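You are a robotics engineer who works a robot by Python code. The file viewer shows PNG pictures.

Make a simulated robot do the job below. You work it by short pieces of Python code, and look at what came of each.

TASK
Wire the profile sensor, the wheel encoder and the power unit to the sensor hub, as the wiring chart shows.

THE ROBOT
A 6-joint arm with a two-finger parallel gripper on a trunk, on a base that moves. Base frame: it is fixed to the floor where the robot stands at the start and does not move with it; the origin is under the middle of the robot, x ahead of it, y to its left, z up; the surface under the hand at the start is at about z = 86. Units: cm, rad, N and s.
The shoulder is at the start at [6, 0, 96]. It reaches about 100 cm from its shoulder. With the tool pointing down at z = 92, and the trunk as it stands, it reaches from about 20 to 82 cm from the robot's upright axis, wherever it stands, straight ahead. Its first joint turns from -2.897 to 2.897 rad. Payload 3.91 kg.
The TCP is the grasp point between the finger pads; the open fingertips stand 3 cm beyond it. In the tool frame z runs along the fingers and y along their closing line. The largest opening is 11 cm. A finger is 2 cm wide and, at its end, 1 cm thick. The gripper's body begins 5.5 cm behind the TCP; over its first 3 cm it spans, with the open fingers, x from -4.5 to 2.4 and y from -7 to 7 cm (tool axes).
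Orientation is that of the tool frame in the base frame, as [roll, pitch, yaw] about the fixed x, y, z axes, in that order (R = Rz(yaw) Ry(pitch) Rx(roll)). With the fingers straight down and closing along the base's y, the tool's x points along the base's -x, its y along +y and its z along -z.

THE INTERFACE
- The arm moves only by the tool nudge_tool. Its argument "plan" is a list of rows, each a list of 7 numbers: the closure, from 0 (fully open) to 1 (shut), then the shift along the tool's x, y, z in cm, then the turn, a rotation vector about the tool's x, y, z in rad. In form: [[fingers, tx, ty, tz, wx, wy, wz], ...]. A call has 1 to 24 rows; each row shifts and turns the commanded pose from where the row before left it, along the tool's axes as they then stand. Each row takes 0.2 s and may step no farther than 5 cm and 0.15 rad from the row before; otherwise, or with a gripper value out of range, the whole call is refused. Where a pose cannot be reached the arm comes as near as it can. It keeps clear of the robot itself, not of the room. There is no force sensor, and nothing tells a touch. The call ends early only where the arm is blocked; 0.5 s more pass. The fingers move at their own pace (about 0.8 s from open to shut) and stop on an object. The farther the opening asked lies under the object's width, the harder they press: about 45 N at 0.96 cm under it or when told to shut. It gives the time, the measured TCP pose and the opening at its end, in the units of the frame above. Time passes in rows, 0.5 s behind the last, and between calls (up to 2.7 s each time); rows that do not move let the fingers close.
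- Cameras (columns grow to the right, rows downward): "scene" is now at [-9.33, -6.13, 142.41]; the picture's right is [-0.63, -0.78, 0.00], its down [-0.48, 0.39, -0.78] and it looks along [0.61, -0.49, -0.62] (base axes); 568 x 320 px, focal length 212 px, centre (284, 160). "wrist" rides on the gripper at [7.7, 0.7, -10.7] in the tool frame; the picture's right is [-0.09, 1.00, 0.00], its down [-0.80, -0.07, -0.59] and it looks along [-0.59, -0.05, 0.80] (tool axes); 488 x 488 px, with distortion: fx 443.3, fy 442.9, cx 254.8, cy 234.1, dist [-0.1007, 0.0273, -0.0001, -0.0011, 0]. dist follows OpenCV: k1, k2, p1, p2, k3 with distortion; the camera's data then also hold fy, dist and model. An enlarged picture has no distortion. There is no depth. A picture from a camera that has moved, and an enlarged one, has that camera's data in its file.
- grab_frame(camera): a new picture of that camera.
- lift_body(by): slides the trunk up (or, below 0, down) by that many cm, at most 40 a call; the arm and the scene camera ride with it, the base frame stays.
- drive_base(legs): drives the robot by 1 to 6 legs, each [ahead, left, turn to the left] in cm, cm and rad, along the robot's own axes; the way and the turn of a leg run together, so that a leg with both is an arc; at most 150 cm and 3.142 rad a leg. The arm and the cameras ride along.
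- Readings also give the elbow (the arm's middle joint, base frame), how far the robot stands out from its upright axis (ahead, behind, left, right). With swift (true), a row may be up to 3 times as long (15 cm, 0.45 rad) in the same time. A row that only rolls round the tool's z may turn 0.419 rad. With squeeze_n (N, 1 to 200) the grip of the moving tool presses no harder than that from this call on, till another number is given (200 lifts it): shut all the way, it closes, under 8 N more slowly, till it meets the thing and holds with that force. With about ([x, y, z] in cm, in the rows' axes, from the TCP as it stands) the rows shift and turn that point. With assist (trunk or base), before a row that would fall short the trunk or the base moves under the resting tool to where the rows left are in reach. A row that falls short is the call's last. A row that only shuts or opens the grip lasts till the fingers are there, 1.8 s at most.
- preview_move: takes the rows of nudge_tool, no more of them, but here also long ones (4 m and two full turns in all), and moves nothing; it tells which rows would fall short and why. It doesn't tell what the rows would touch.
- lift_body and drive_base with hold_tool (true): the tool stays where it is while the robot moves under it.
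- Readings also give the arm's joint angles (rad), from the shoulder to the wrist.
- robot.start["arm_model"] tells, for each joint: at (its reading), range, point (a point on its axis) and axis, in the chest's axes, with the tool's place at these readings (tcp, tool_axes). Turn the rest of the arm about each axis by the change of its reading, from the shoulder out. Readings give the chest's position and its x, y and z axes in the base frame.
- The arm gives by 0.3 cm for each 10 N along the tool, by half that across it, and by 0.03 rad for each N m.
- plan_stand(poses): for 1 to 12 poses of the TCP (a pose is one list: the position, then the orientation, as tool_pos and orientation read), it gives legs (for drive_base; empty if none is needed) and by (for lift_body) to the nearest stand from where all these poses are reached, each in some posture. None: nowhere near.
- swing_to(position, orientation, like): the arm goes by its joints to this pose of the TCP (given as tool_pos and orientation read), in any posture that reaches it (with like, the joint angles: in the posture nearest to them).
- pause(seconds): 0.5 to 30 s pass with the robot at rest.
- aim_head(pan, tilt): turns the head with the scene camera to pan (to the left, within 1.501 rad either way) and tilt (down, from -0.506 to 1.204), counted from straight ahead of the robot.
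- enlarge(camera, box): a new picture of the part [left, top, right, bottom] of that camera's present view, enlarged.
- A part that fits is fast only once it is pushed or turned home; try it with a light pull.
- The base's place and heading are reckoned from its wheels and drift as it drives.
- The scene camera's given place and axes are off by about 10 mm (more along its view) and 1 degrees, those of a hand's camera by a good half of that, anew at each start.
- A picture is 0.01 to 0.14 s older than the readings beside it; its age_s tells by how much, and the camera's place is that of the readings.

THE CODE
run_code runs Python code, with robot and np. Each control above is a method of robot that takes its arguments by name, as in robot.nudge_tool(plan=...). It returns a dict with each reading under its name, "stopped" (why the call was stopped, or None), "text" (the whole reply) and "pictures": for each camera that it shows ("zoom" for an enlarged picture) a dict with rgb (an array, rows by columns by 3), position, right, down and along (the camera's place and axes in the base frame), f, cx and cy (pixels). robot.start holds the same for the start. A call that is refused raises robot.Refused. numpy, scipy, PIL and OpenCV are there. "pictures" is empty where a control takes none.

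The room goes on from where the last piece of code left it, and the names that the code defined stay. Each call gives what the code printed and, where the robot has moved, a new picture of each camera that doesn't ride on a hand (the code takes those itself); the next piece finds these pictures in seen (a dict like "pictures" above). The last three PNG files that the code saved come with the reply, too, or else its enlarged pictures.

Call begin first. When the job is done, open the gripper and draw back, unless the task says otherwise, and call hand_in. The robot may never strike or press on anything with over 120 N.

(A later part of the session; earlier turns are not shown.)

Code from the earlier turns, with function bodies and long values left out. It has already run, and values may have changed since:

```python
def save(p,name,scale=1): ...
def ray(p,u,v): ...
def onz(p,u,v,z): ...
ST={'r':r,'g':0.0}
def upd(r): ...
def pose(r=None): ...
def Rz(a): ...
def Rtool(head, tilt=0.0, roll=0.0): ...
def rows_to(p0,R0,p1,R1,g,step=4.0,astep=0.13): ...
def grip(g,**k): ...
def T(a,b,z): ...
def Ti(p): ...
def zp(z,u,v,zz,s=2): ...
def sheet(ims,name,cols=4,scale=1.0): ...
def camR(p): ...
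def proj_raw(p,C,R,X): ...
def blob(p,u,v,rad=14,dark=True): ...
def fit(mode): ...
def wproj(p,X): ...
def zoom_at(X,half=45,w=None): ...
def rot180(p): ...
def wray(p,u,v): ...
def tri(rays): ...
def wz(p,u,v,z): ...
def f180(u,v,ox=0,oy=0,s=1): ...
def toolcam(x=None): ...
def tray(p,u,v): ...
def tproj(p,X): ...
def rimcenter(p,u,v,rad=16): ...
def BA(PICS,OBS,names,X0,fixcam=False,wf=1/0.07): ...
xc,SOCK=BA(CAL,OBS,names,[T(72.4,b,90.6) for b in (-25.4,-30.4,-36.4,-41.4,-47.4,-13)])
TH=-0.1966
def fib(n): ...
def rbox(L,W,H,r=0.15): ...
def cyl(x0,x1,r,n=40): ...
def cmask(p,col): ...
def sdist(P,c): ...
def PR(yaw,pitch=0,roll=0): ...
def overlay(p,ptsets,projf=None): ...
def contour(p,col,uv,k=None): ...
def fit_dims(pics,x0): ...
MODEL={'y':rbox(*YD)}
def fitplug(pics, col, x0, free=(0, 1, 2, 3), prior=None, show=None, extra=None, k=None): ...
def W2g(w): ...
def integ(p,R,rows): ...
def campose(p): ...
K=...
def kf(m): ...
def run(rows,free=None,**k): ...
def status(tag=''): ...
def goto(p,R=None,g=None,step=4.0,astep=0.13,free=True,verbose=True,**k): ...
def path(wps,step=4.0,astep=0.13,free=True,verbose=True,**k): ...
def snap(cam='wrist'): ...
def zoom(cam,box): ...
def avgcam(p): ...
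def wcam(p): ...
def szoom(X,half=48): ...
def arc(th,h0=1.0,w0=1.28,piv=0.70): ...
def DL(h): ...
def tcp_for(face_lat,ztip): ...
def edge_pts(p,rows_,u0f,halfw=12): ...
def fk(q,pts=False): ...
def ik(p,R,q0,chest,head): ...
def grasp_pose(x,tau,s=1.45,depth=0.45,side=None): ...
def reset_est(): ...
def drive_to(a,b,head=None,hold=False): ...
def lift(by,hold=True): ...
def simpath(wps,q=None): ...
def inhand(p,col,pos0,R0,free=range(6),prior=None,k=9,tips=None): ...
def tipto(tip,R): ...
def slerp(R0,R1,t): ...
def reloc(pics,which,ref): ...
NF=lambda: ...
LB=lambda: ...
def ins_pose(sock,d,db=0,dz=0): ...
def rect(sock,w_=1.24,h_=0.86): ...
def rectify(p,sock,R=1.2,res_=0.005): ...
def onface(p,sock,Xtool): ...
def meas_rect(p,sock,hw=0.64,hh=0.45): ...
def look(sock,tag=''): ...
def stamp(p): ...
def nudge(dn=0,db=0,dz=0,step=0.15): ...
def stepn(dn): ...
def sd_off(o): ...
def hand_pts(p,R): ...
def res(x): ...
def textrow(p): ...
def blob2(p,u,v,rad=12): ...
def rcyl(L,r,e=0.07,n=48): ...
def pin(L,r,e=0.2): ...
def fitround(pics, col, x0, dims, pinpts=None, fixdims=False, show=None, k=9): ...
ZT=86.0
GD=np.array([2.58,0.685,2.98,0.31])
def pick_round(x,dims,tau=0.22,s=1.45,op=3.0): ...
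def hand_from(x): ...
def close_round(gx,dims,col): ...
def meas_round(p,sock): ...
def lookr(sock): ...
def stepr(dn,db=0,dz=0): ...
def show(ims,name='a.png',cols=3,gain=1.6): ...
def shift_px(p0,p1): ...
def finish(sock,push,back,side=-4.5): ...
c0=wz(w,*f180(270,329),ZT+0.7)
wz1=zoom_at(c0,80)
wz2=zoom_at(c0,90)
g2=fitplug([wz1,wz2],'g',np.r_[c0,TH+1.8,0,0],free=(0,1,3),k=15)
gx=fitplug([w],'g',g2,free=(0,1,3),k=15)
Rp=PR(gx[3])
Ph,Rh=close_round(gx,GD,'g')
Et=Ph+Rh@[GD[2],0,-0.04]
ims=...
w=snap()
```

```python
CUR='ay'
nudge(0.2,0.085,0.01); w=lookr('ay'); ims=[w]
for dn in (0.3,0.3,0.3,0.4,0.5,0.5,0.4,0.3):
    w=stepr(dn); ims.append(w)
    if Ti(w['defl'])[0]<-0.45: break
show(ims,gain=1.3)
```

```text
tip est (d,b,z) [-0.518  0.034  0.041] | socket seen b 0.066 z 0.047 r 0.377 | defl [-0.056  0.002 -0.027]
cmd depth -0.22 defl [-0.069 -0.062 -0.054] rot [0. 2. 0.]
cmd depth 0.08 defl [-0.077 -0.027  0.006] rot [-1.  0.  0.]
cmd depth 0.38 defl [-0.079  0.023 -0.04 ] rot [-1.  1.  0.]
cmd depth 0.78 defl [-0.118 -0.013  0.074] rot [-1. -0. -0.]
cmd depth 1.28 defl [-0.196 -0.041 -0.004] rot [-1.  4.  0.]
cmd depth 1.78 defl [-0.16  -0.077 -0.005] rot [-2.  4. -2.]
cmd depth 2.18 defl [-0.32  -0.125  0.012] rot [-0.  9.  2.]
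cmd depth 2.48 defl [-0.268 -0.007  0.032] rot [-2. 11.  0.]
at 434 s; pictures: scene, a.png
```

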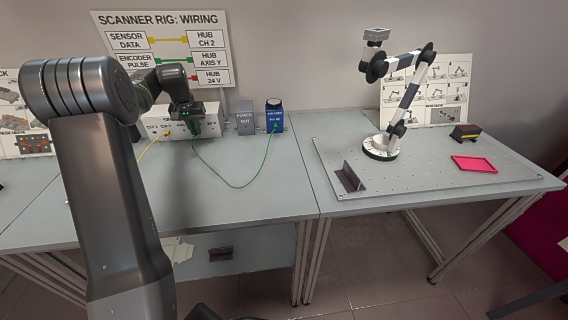

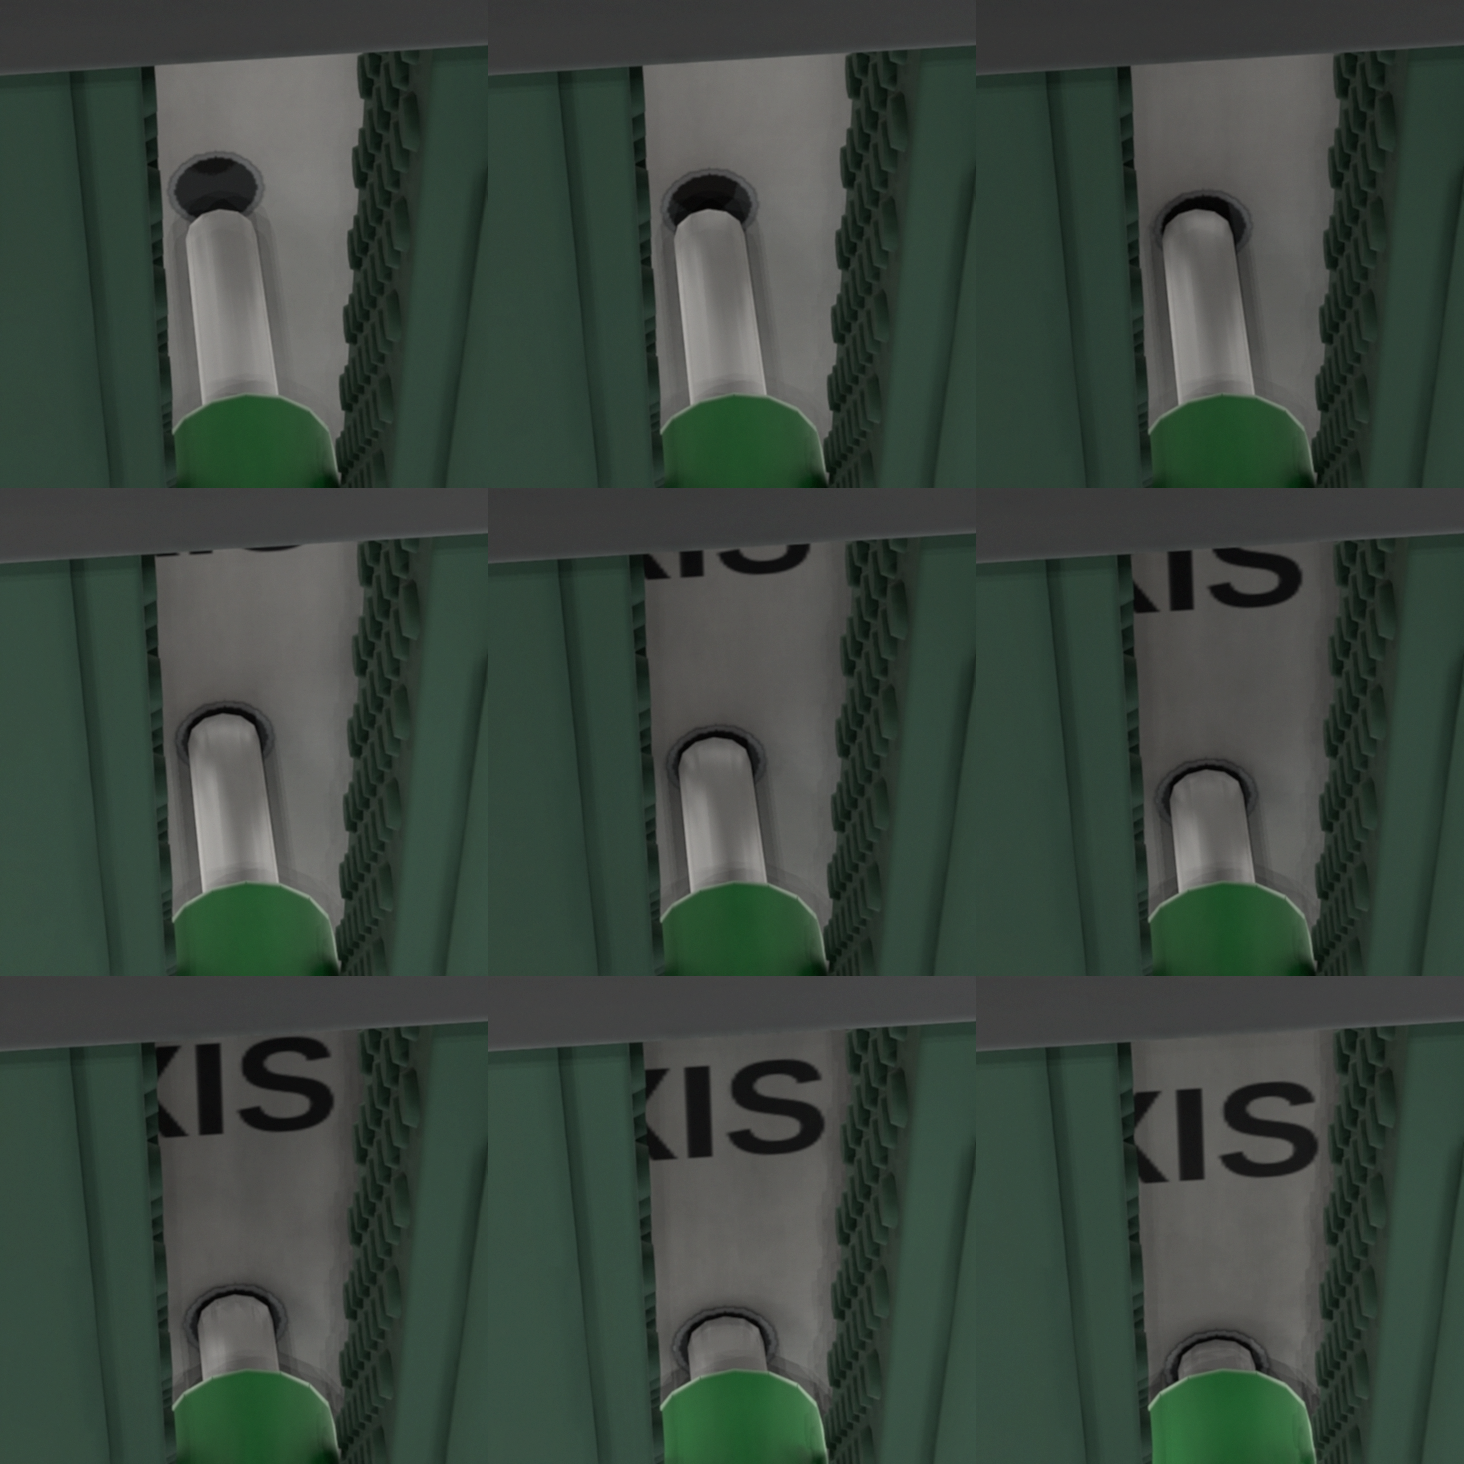

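```python
prev=ims[-1]; ims=[]
for dn in (0.3,0.25,0.2,0.2,0.2,0.2):
    w=stepr(dn); sp=shift_px(prev,w); print('   moved px',sp); prev=w; ims.append(w)
    if Ti(w['defl'])[0]<-0.58: break
ref=w; dfl=-Ti(w['defl'])[0]
for dn in (-0.35,-(dfl-0.35),-0.13): w=stepr(dn); print('   shift px',shift_px(ref,w))
show(ims[-2:]+[w],gain=1.5)
```

```text
cmd depth 2.78 defl [-0.283 -0.08  -0.039] rot [-2. 11.  0.]
   moved px 21.2
cmd depth 3.03 defl [-0.242  0.056  0.097] rot [-1. 10.  1.]
   moved px 19.9
cmd depth 3.23 defl [-0.207  0.03   0.052] rot [-1. 10.  0.]
   moved px 22.3
cmd depth 3.43 defl [-0.393  0.021  0.062] rot [-0. 11.  1.]
   moved px 1.1
cmd depth 3.63 defl [-0.583 -0.042  0.019] rot [-2. 14. -0.]
   moved px 1.6
cmd depth 3.28 defl [-0.264  0.02   0.106] rot [ 1. 12.  0.]
   shift px -0.5
cmd depth 3.05 defl [-0.016  0.022  0.019] rot [-0.  7.  1.]
   shift px -2.4
cmd depth 2.92 defl [ 0.082 -0.013 -0.021] rot [-0.  5.  2.]
   shift px -3.4
at 439 s; pictures: scene, a.png
```

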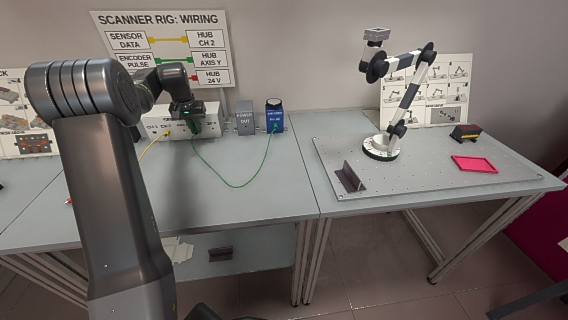

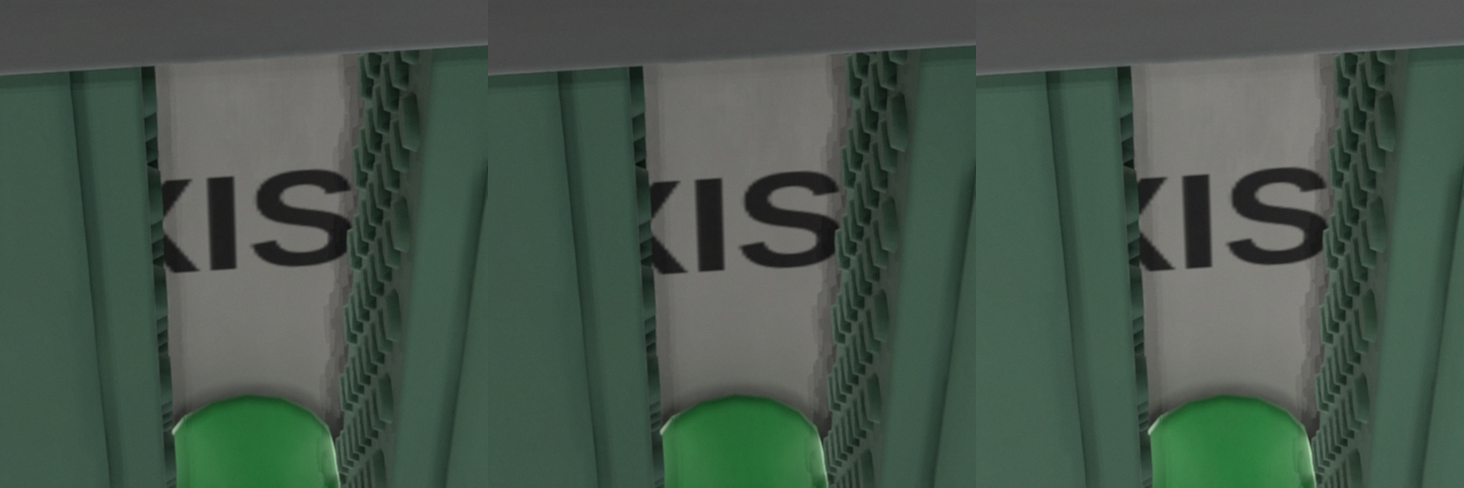

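```python
finish('ay',0.6,0.42,-4.5)
path([(T(55,-40,102),Rtool(TH+0.3,0.1)),(T(46,-12,100),Rtool(TH,0.0))])
w=snap(); RP=[w]
goto(T(43,-9,94),Rtool(TH,0.0)); RP.append(snap())
show(RP,'b.png',2,1.2)
```

```text
cmd depth 3.52 defl [-0.481  0.009  0.087] rot [-1. 12.  1.]
cmd depth 3.10 defl [-0.137  0.033  0.004] rot [0. 6. 0.]
width 3.02
 est [ 68.356 -43.074  97.044] meas-est [-0.053 -0.014  0.026] a [-2. -3. -1.] w 3.02 q [0.69, 0.78, 0.0, 0.85, -0.04, 1.3, 0.19]
 est [ 63.575 -47.549  97.537] meas-est [0.025 0.017 0.013] a [ 2. -3. -2.] w 3.02 q [0.8, 0.68, 0.0, 0.97, 0.1, 1.32, -0.55]
width 11.01
 est [ 46.072 -12.17  100.044] meas-est [ 0.026 -0.061  0.016] a [-4. -1. -1.] w 11.01 q [0.08, 0.62, 0.0, 1.0, -0.0, 1.52, 0.78]
 est [43.001 -8.958 93.951] meas-est [ 0.001  0.036 -0.041] a [-6. -1.  0.] w 11.01 q [0.0, 0.65, 0.0, 1.12, -0.0, 1.37, 0.86]
at 450 s; pictures: scene, a.png, b.png
```

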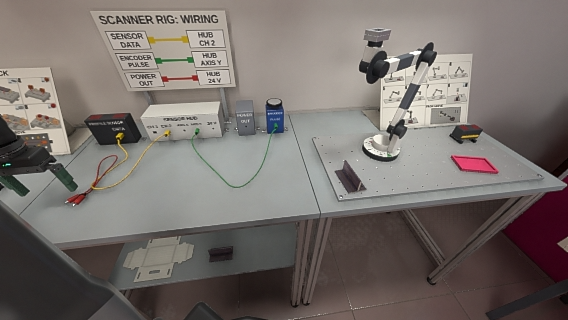

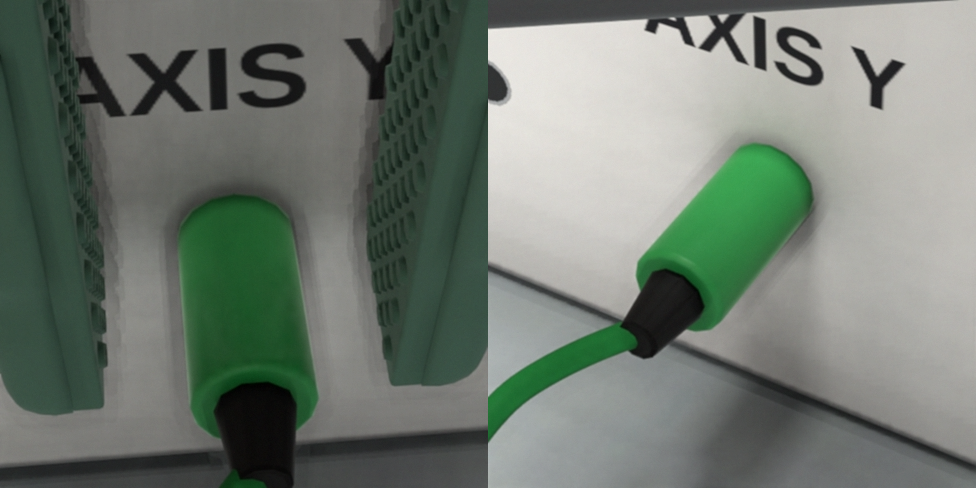

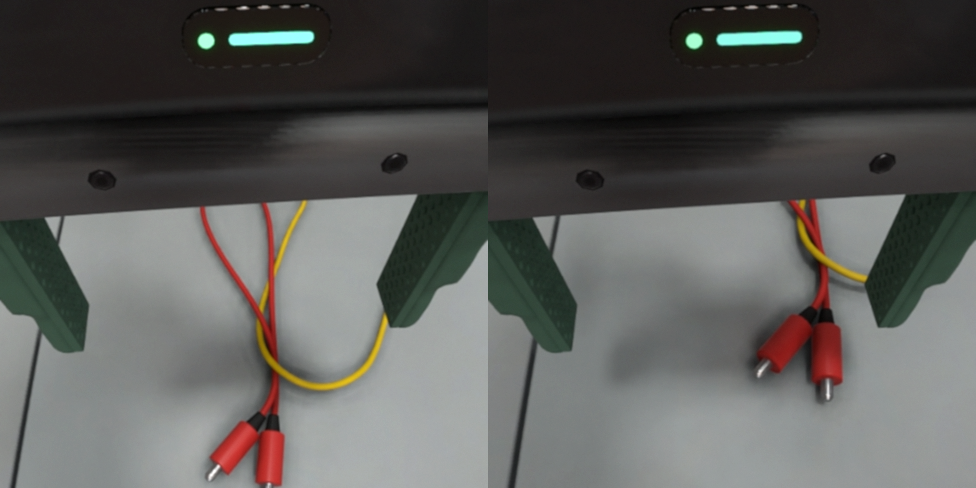

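```python
za=zoom('wrist',[100,170,230,300]); zb=zoom('wrist',[90,70,250,230])
goto(T(47,-15,95),Rtool(TH+1.4,0.1)); zc=zoom_at(T(49,-12.5,86.5),90); zd=zoom_at(T(41,-12,86.7),80)
show([za,zb,zc,zd],'a.png',2,1.2)
```

```text
est [ 47.084 -15.027  94.978] meas-est [ 0.031 -0.01  -0.008] a [2. 0. 1.] w 11.01 q [0.16, 0.6, 0.0, 1.17, 0.07, 1.29, -0.71]
at 453 s; pictures: scene, a.png
```

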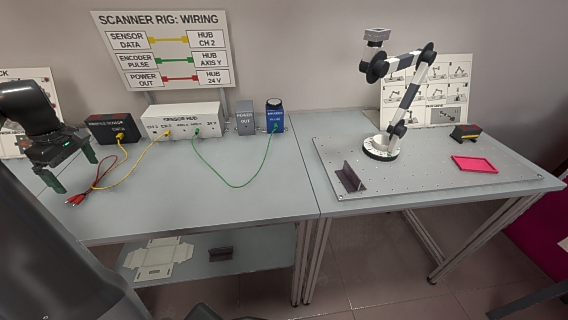

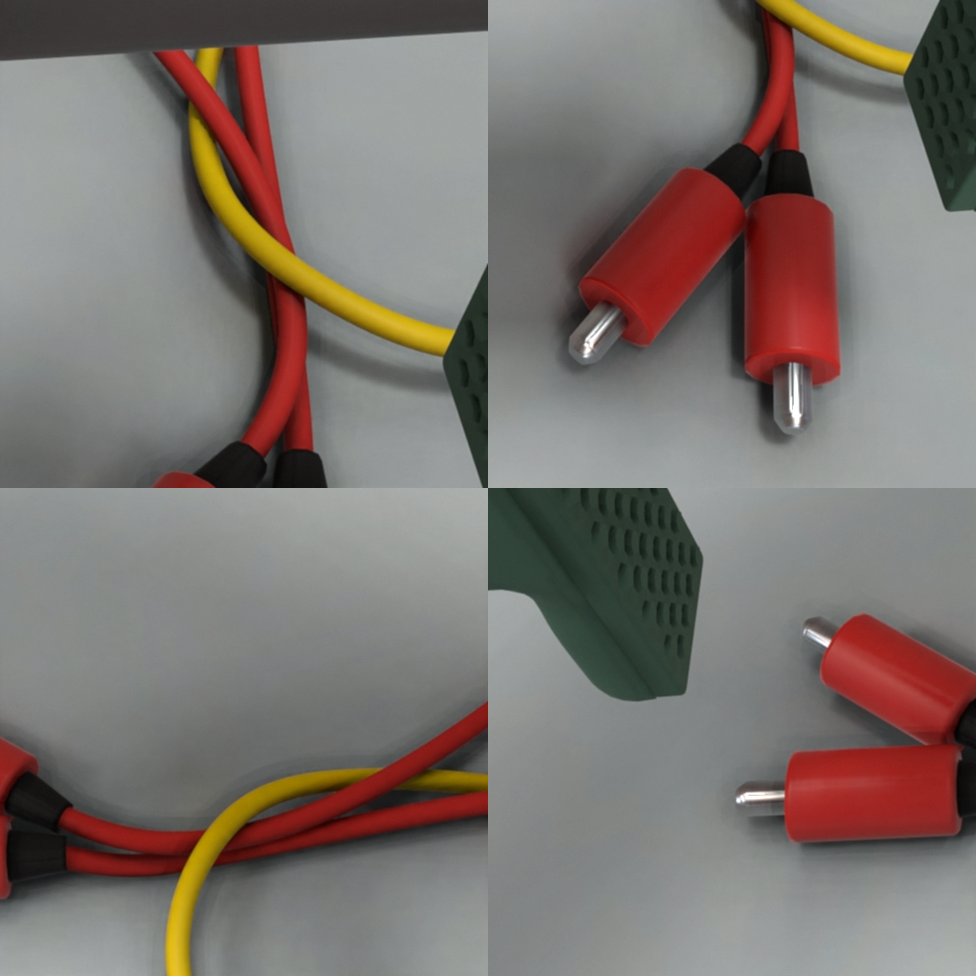

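```python
def pz(p,u,v,ox,oy,z=ZT+0.75): return wz(p,*f180(u,v,ox,oy),z)
F2,B2=pz(zb,792,372,488,0),pz(zb,790,200,488,0); F1,B1=pz(zb,612,315,488,0),pz(zb,718,190,488,0)
tp2=pz(zd,736,797,488,488); F2d=pz(zd,787,797,488,488); B2d=pz(zd,960,790,488,488)
for n,X in dict(F2=F2,B2=B2,F1=F1,B1=B1,tip2=tp2,F2d=F2d,B2d=B2d,side=pz(zd,870,747,488,488),side2=pz(zd,872,840,488,488),pinA=pz(zd,765,783,488,488),pinB=pz(zd,765,815,488,488)).items(): print(n,Ti(X))
h2=np.arctan2(*(F2-B2)[[1,0]]); h1=np.arctan2(*(F1-B1)[[1,0]]); print(h2-TH,h1-TH)
```

```text
F2 [ 41.716 -13.429  86.75 ]
B2 [ 44.488 -14.035  86.75 ]
F1 [ 42.801 -10.923  86.75 ]
B1 [ 44.756 -12.923  86.75 ]
tip2 [ 40.914 -13.362  86.75 ]
F2d [ 41.695 -13.566  86.75 ]
B2d [ 44.356 -14.139  86.75 ]
side [ 43.064 -13.035  86.75 ]
side2 [ 42.911 -14.608  86.75 ]
pinA [ 41.373 -13.238  86.75 ]
pinB [ 41.339 -13.781  86.75 ]
2.926302653458505 2.3448684830885913
at 453 s; pictures: none, as the robot has not moved
```

```python
F2=T(41.7,-13.5,ZT+0.76); h2=TH+2.93; Dr,_=DL(h2); Rr=Rtool(h2-np.pi,0.0); Yl=Rr[:,1]
def at_s(s,lat=0,zt=ZT+0.3): return tipto(np.r_[(F2-s*Dr+lat*Yl)[:2],zt],Rr)
goto(*at_s(-0.9,0,ZT+3.2),g=W2g(1.95)); ims=[zoom('wrist',[130,20,370,260])]
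goto(*at_s(-0.9,0,ZT+1.7),step=0.8); ims.append(zoom('wrist',[130,20,370,260]))
show(ims,'a.png',2,1.2)
```

```text
est [ 40.666 -13.381  92.274] meas-est [-0.055 -0.025  0.026] a [ 2.  1. -1.] w 1.93 q [0.03, 0.57, 0.0, 1.31, 0.0, 1.26, 1.04]
 est [ 40.853 -13.252  90.669] meas-est [ 0.062  0.111 -0.059] a [3. 1. 1.] w 1.93 q [0.03, 0.59, 0.0, 1.32, 0.0, 1.23, 1.04]
at 457 s; pictures: scene, a.png
```

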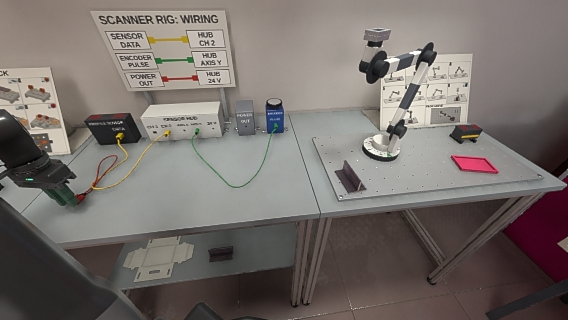

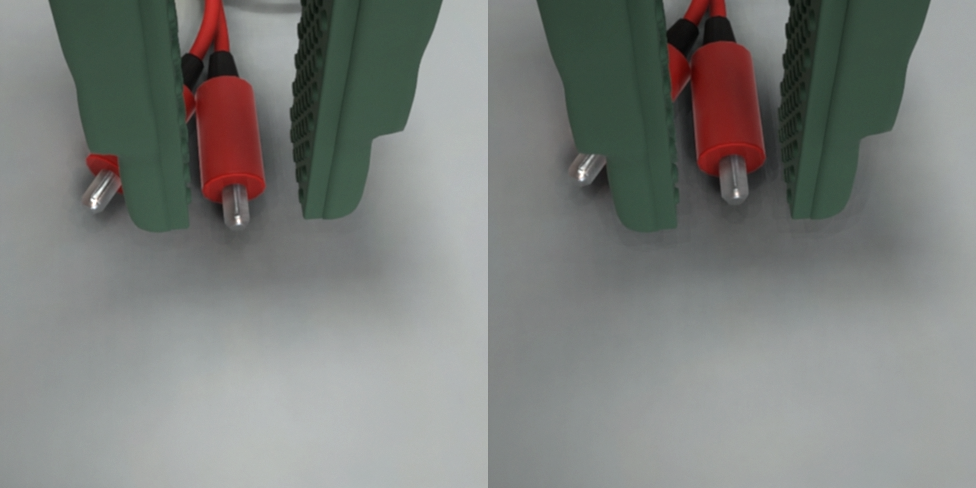

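```python
goto(*at_s(-0.9,0,ZT+0.3),step=0.5)
goto(*at_s(-0.55,0,ZT+0.3),step=0.3)
run([[W2g(w_),0,0,0,0,0,0] for w_ in (2.4,2.8,3.2,3.6,4.0,4.4,4.8)]); ST['g']=W2g(4.8)
ims=[zoom('wrist',[110,40,410,340])]
goto(*at_s(0.2,0,ZT+0.3),step=0.3); ims.append(zoom('wrist',[110,40,410,340]))
grip(W2g(2.2)); ims.append(zoom('wrist',[110,40,410,340]))
show(ims,'a.png',3,1.2); save(szoom(T(44,-13,87),48),'b.png',1.5)
```

```text
est [ 40.821 -13.322  89.311] meas-est [ 0.003 -0.031  0.029] a [3. 1. 1.] w 1.93 q [0.03, 0.6, 0.0, 1.35, 0.0, 1.19, 1.04]
 est [ 41.178 -13.387  89.276] meas-est [ 0.052 -0.007 -0.076] a [3. 1. 1.] w 1.93 q [0.04, 0.61, 0.0, 1.34, 0.0, 1.19, 1.04]
 est [ 41.878 -13.54   89.284] meas-est [-0.069  0.006 -0.064] a [-2. -1.  1.] w 4.81 q [0.05, 0.62, 0.0, 1.33, 0.0, 1.2, 1.03]
width 2.21
at 462 s; pictures: scene, a.png, b.png
```

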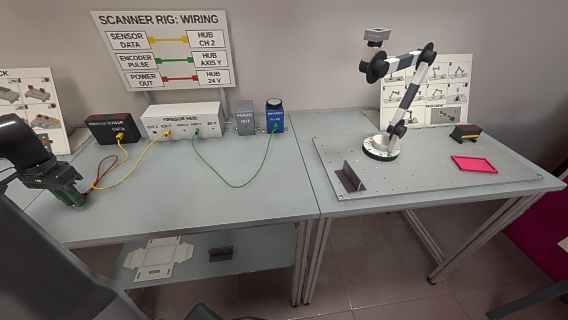

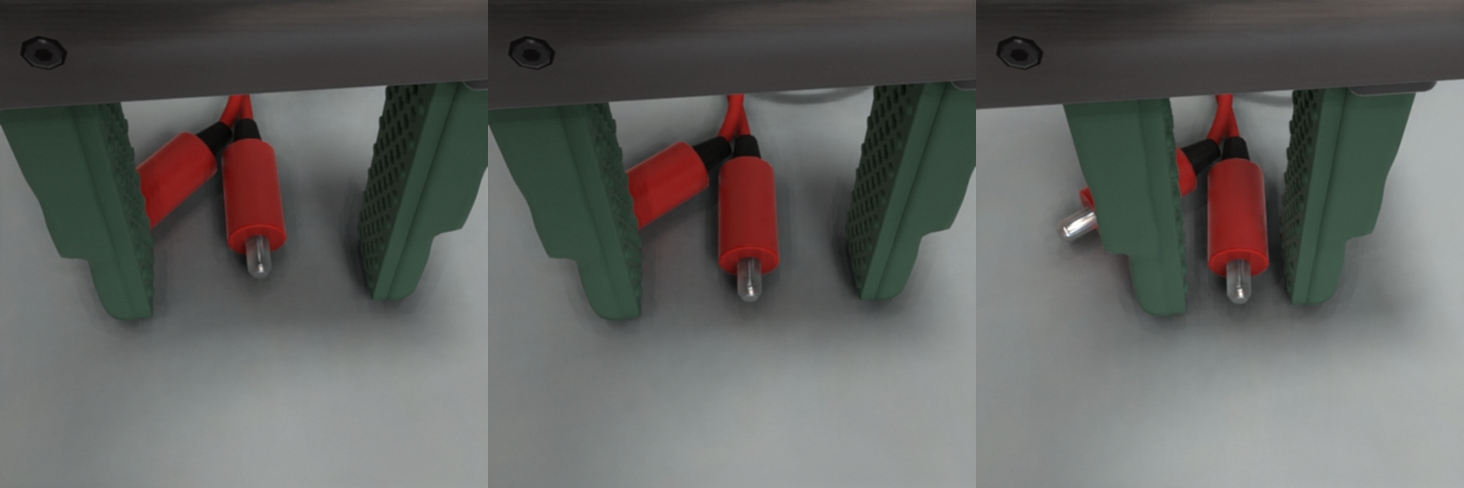

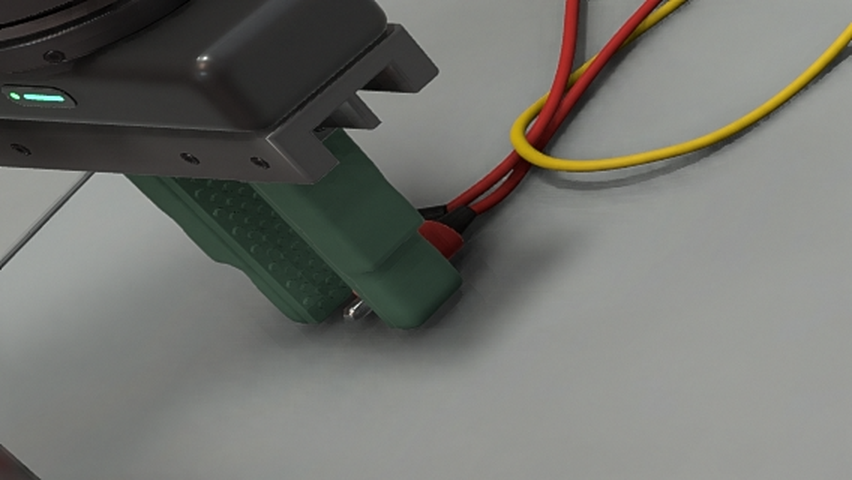

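```python
goto(*at_s(0.65,0,ZT+0.3),step=0.3)
grip(1.0,squeeze_n=25); run([[1,0,0,0,0,0,0]]*2); print(ST['r']['grip_width'])
goto(K['p']+[0,0,0.7],step=0.4)
path([tipto(T(38,-15,87.2),Rtool(TH+0.2)),tipto(T(35.5,-20,87.2),Rtool(TH+0.8))],step=1.0,astep=0.1)
save(szoom(T(46,-18,87),60),'a.png',1.5)
path([tipto(T(35,-28,87.2),Rtool(TH+1.2))],step=1.0,astep=0.1)
save(szoom(T(46,-18,87),60),'b.png',1.5)
```

```text
est [ 42.35  -13.661  89.271] meas-est [ 0.067 -0.109 -0.131] a [-3.  1.  1.] w 2.21 q [0.05, 0.62, 0.0, 1.31, 0.0, 1.21, 1.02]
width 1.25
1.25
 est [ 42.327 -13.659  89.979] meas-est [-0.096  0.005  0.031] a [-3. -4.  1.] w 1.25 q [0.05, 0.61, 0.0, 1.31, -0.01, 1.22, 1.03]
 est [ 35.533 -19.979  90.243] meas-est [0.013 0.008 0.017] a [-0.  2. -2.] w 1.25 q [0.04, 0.42, 0.0, 1.59, 0.0, 1.13, 0.03]
 est [ 34.926 -28.001  90.117] meas-est [-0.024 -0.    -0.027] a [-6.  1. -2.] w 1.25 q [0.17, 0.32, 0.0, 1.73, -0.0, 1.09, -0.5]
at 470 s; pictures: scene, a.png, b.png
```

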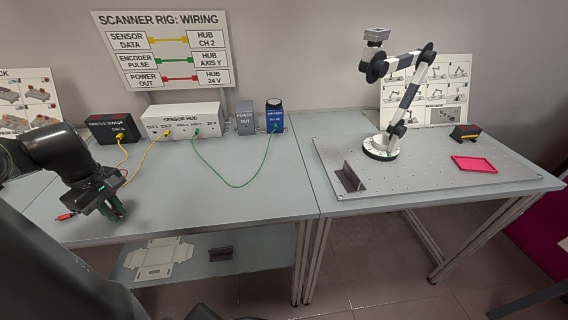

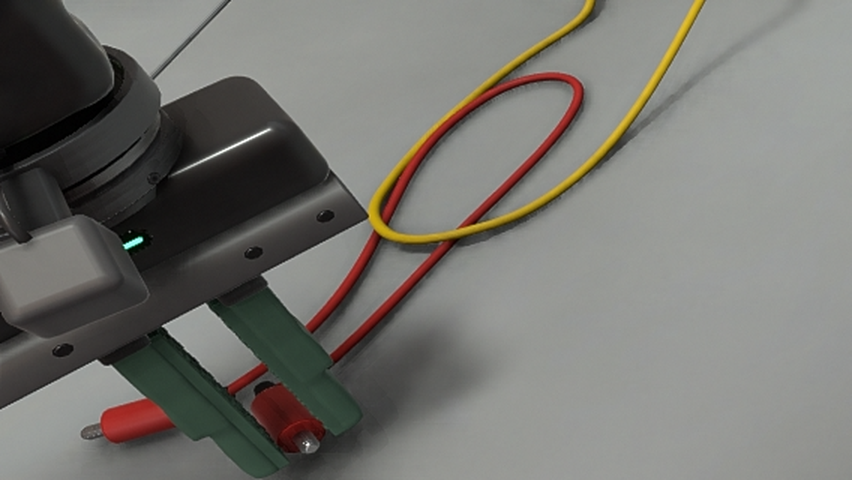

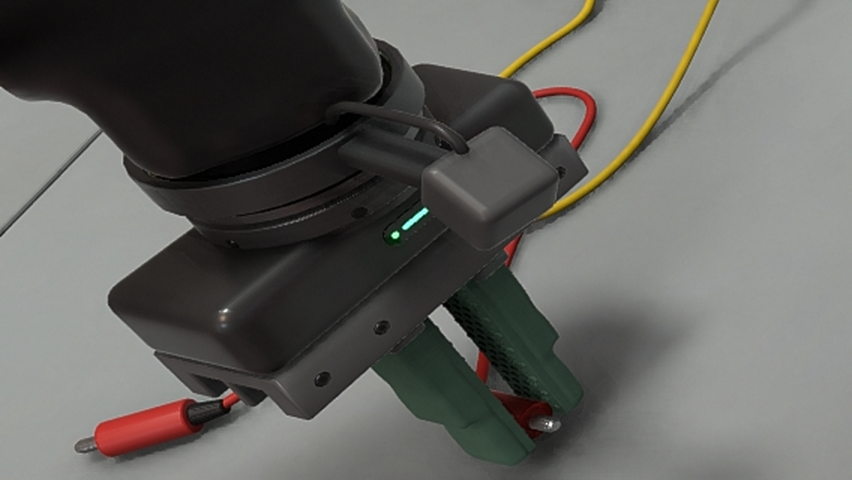

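```python
path([tipto(T(36,-38,87.2),Rtool(TH+1.5))],step=1.0,astep=0.1)
save(szoom(T(44,-24,87),75),'a.png',1.5)
path([tipto(T(37,-48,87.2),Rtool(TH+1.57))],step=1.0,astep=0.1)
save(szoom(T(44,-28,87),85),'b.png',1.7); show([zoom('wrist',[150,80,350,280])],'c.png',1,1.2)
```

```text
est [ 35.979 -38.104  90.314] meas-est [-0.007 -0.033  0.036] a [ 0.  1. -2.] w 1.25 q [0.42, 0.26, 0.0, 1.81, 0.0, 1.08, -1.05]
 est [ 36.945 -47.974  90.2  ] meas-est [-0.025  0.012 -0.   ] a [-0. -4. -2.] w 1.25 q [0.69, 0.26, 0.0, 1.82, 0.0, 1.06, -1.4]
at 476 s; pictures: scene, a.png, b.png, c.png
```

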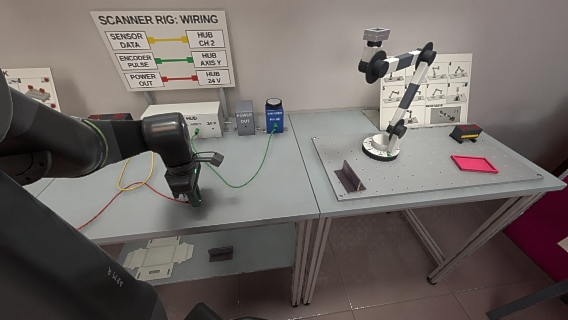

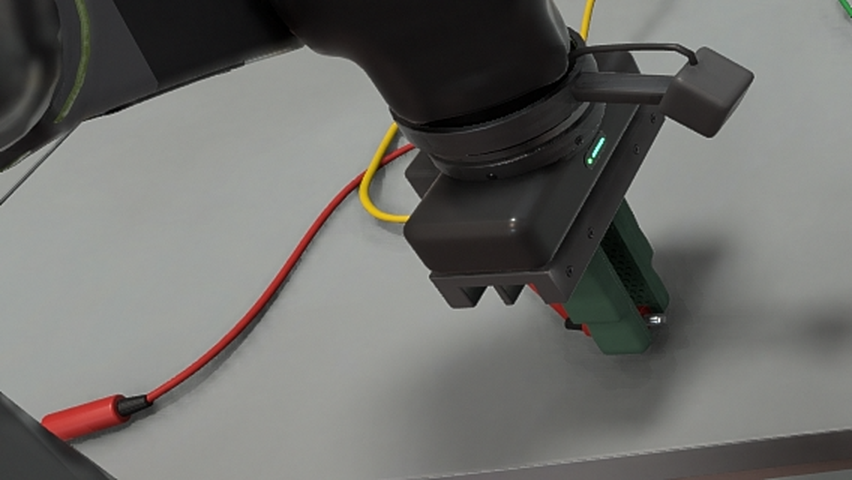

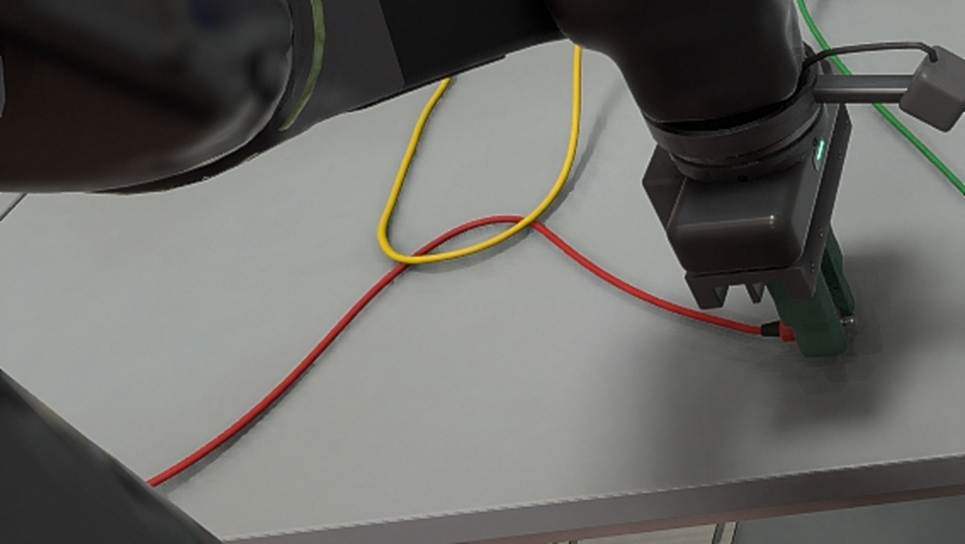

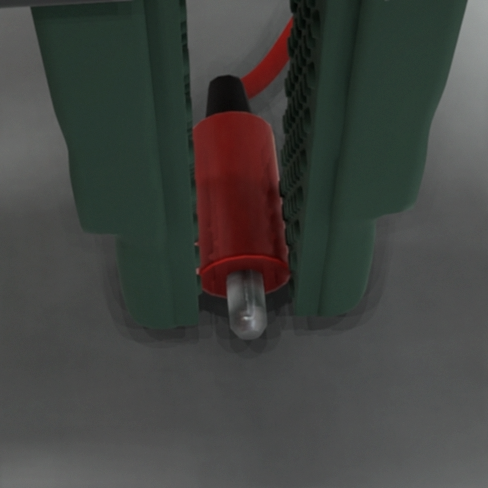

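```python
path([tipto(T(36.5,-64,87.0),Rtool(TH+1.6)),tipto(T(37,-62.5,86.38),Rtool(TH+1.65))],step=1.0,astep=0.1)
run([[W2g(w_),0,0,0,0,0,0] for w_ in (1.8,1.8,2.2,2.2,2.8,3.4,4.0,4.0)],squeeze_n=200); ST['g']=W2g(4.0)
w=zoom('wrist',[130,60,370,300]); goto(K['p']+[0,0,6],step=1.5)
show([w],'a.png',1,1.2)
goto(T(38,-62,97),Rtool(TH,0.0),g=0.0); w2=snap()
goto(T(37,-61,96),Rtool(TH-1.5,0.1)); w3=snap(); show([w2,w3],'b.png',2,1.2)
```

```text
est [ 37.005 -62.407  89.409] meas-est [0.002 0.034 0.011] a [ 0. -1. -2.] w 1.25 q [1.09, 0.33, 0.0, 1.75, 0.0, 1.06, -1.87]
 est [ 36.971 -62.339  95.462] meas-est [-0.009  0.089  0.058] a [ 4.  4. -2.] w 3.98 q [1.09, 0.25, 0.0, 1.65, 0.0, 1.24, -1.87]
 est [ 38.031 -62.07   96.874] meas-est [ 0.011 -0.025 -0.044] a [ 1.  3. -3.] w 10.98 q [1.07, 0.26, 0.0, 1.6, 0.0, 1.29, -0.21]
 est [ 37.056 -61.025  96.015] meas-est [ 0.02  -0.009  0.005] a [ 2. -1. -2.] w 10.98 q [1.0, 0.22, 0.0, 1.7, -0.1, 1.21, 1.4]
at 491 s; pictures: scene, a.png, b.png
```

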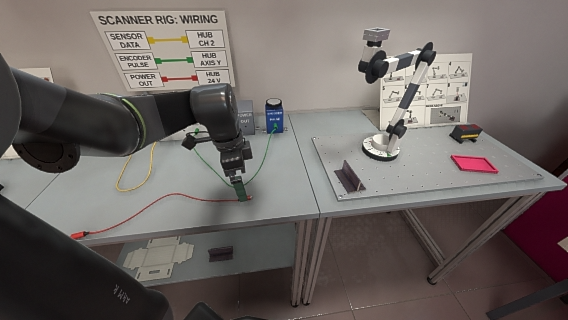

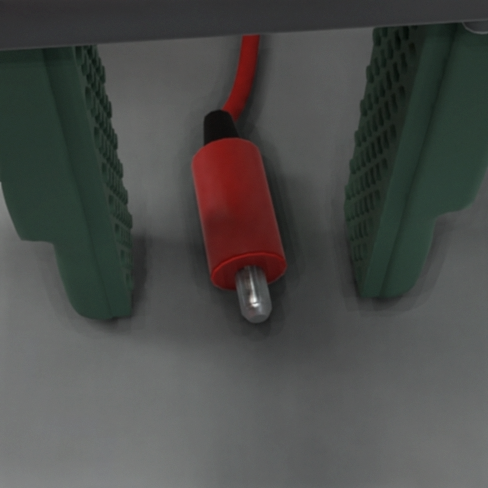

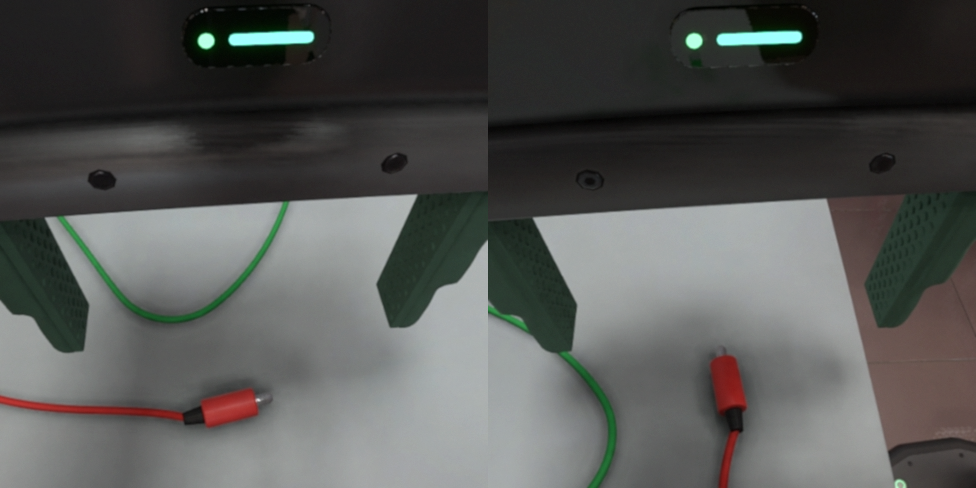

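```python
c0=wz(w3,*f180(724,360,488,0),ZT+0.7); print(Ti(c0))
RP=[]
for a,b,z,hh,t in [(38,-62,93,-1.4,0.15),(38.5,-63,92.5,0,0.0),(37,-64,92.5,0.9,0.0),(40,-64.5,93,-0.7,0.0)]:
    goto(T(a,b,z),Rtool(TH+hh,t)); RP.append(zoom_at(c0-0.7*DL(TH-1.4)[0],70))
show(RP,'a.png',2,1.2)
goto(T(40,-40,98),Rtool(TH+0.8,0.0)); goto(T(33,-20,95),Rtool(TH+1.6,0.1)); w4=snap(); show([w4],'b.png',1,1.2)
```

```text
[ 37.111 -62.876  86.7  ]
 est [ 38.039 -62.021  93.   ] meas-est [ 0.045 -0.025 -0.   ] a [ 1. -2.  1.] w 10.98 q [1.0, 0.27, 0.0, 1.74, -0.16, 1.08, 1.33]
 est [ 38.537 -63.047  92.391] meas-est [ 0.014 -0.017 -0.041] a [ 1. -3.  4.] w 10.98 q [1.1, 0.32, 0.0, 1.66, 0.0, 1.16, -0.24]
 est [ 36.958 -64.035  92.39 ] meas-est [-0.015 -0.013 -0.04 ] a [ 0.  2. -2.] w 10.98 q [1.13, 0.3, 0.0, 1.69, 0.0, 1.16, -1.16]
 est [ 40.115 -64.439  92.963] meas-est [ 0.041  0.022 -0.013] a [ 0. -3. -3.] w 10.98 q [1.12, 0.35, 0.0, 1.6, -0.0, 1.18, 0.45]
 est [ 39.901 -40.055  98.022] meas-est [-0.035 -0.02   0.008] a [-0. -3.  6.] w 10.98 q [0.51, 0.24, 0.0, 1.59, 0.0, 1.31, -0.45]
 est [ 32.953 -20.024  95.03 ] meas-est [-0.015 -0.008  0.01 ] a [-4.  0. -3.] w 10.98 q [0.03, 0.3, 0.0, 1.6, 0.07, 1.18, -0.79]
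at 504 s; pictures: scene, a.png, b.png
```

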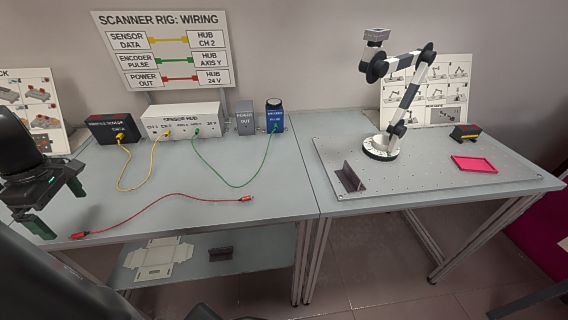

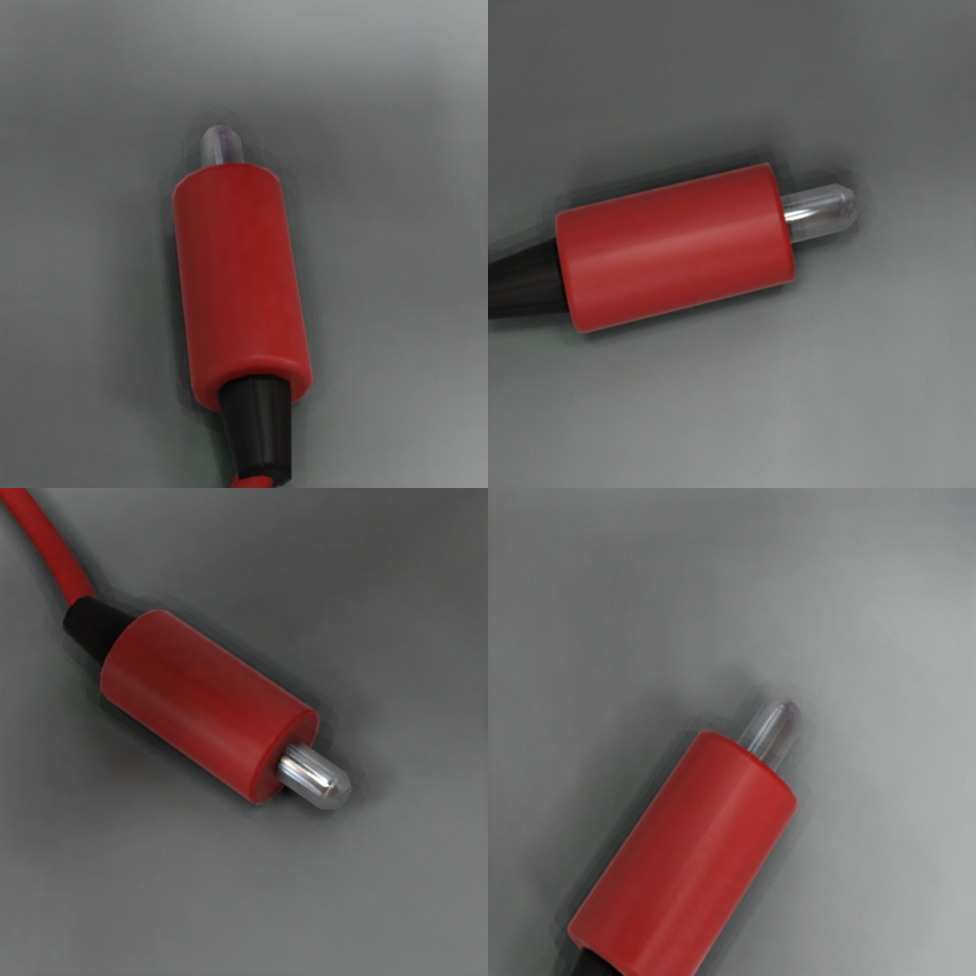

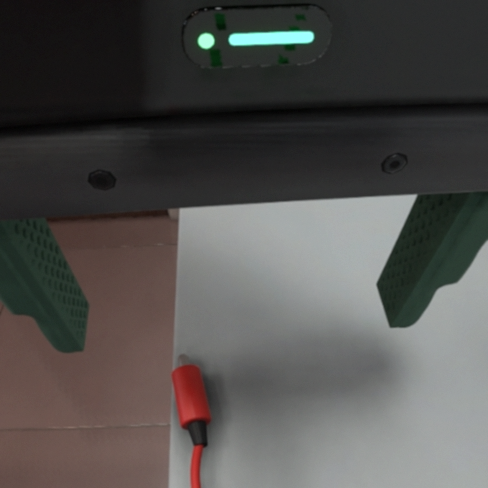

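```python
offs=[(0,0),(488,0),(0,488),(488,488)]
PP=[[(201,160),(203,138),(220,124),(239,138),(243,160)],[(785,194),(835,184),(858,203),(845,230),(795,242)],[(310,748),(345,772),(351,792),(330,810),(285,785)],[(750,745),(765,705),(785,697),(801,712),(785,765)]]
pp=[[f180(u,v,*o) for u,v in P] for P,o in zip(PP,offs)]
r2,RD=fitround(RP,'r',np.r_[c0,TH-1.4],np.array([2.6,0.7,0.95,0.275]),pp,show='b.png')
RD=np.array([2.58,0.685,0.95,0.275]) if abs(RD[1]-0.68)<0.03 else RD
MODEL['r']=rcyl(RD[0],RD[1])
c1=wz(w4,*f180(186,370),ZT+0.7); print(Ti(c1))
wz1=zoom_at(c1,80); goto(T(31.5,-21,93),Rtool(TH+1.0,0.0)); wz2=zoom_at(c1,90)
r1=fitplug([wz1,wz2],'r',np.r_[c1,TH+1.75,0,0],free=(0,1,3),k=15)
Rp=PR(r1[3]); ims=[overlay(p,[r1[:3]+MODEL['r']@Rp.T,r1[:3]+pin(RD[2],RD[3])@Rp.T]) for p in (wz1,wz2)]
w=pick_round(r1,RD,s=1.5)
gx=fitplug([w],'r',r1,free=(0,1,3),k=15)
Rp=PR(gx[3]); sheet(ims+[overlay(w,[gx[:3]+MODEL['r']@Rp.T,gx[:3]+pin(RD[2],RD[3])@Rp.T])],'a.png',3,1.0)
print(hand_from(gx))
```

```text
front [ 37.175 -62.854  86.637] yaw -1.41 pitch -0.021 dims [2.605 0.684 0.915 0.275] med 0.22
[ 30.589 -19.011  86.7  ]
 est [ 31.538 -20.944  92.923] meas-est [ 0.016  0.024 -0.033] a [-2. -3.  2.] w 10.98 q [-0.02, 0.31, 0.0, 1.66, -0.0, 1.17, -0.12]
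plug front [ 30.488 -18.988  86.7  ] yaw 1.766 pitch 0.0 roll 0.0 med 1.5
 est [ 31.108 -21.776  92.253] meas-est [ 0.027 -0.012  0.007] a [-2.  3. -1.] w 2.99 q [0.09, 0.26, 0.0, 1.71, 0.21, 1.06, -1.08]
 est [ 30.93  -21.116  89.327] meas-est [ 0.024 -0.015  0.023] a [-2.  3. -4.] w 2.99 q [0.07, 0.31, 0.0, 1.75, 0.22, 0.97, -1.08]
plug front [ 30.524 -18.991  86.7  ] yaw 1.771 pitch 0.0 roll 0.0 med 1.15
(array([-1.567, -0.022,  2.988]), array([[-0.976,  0.01 , -0.216],
       [ 0.009,  1.   ,  0.004],
       [ 0.216,  0.002, -0.976]]))
at 509 s; pictures: scene, b.png, a.png
```

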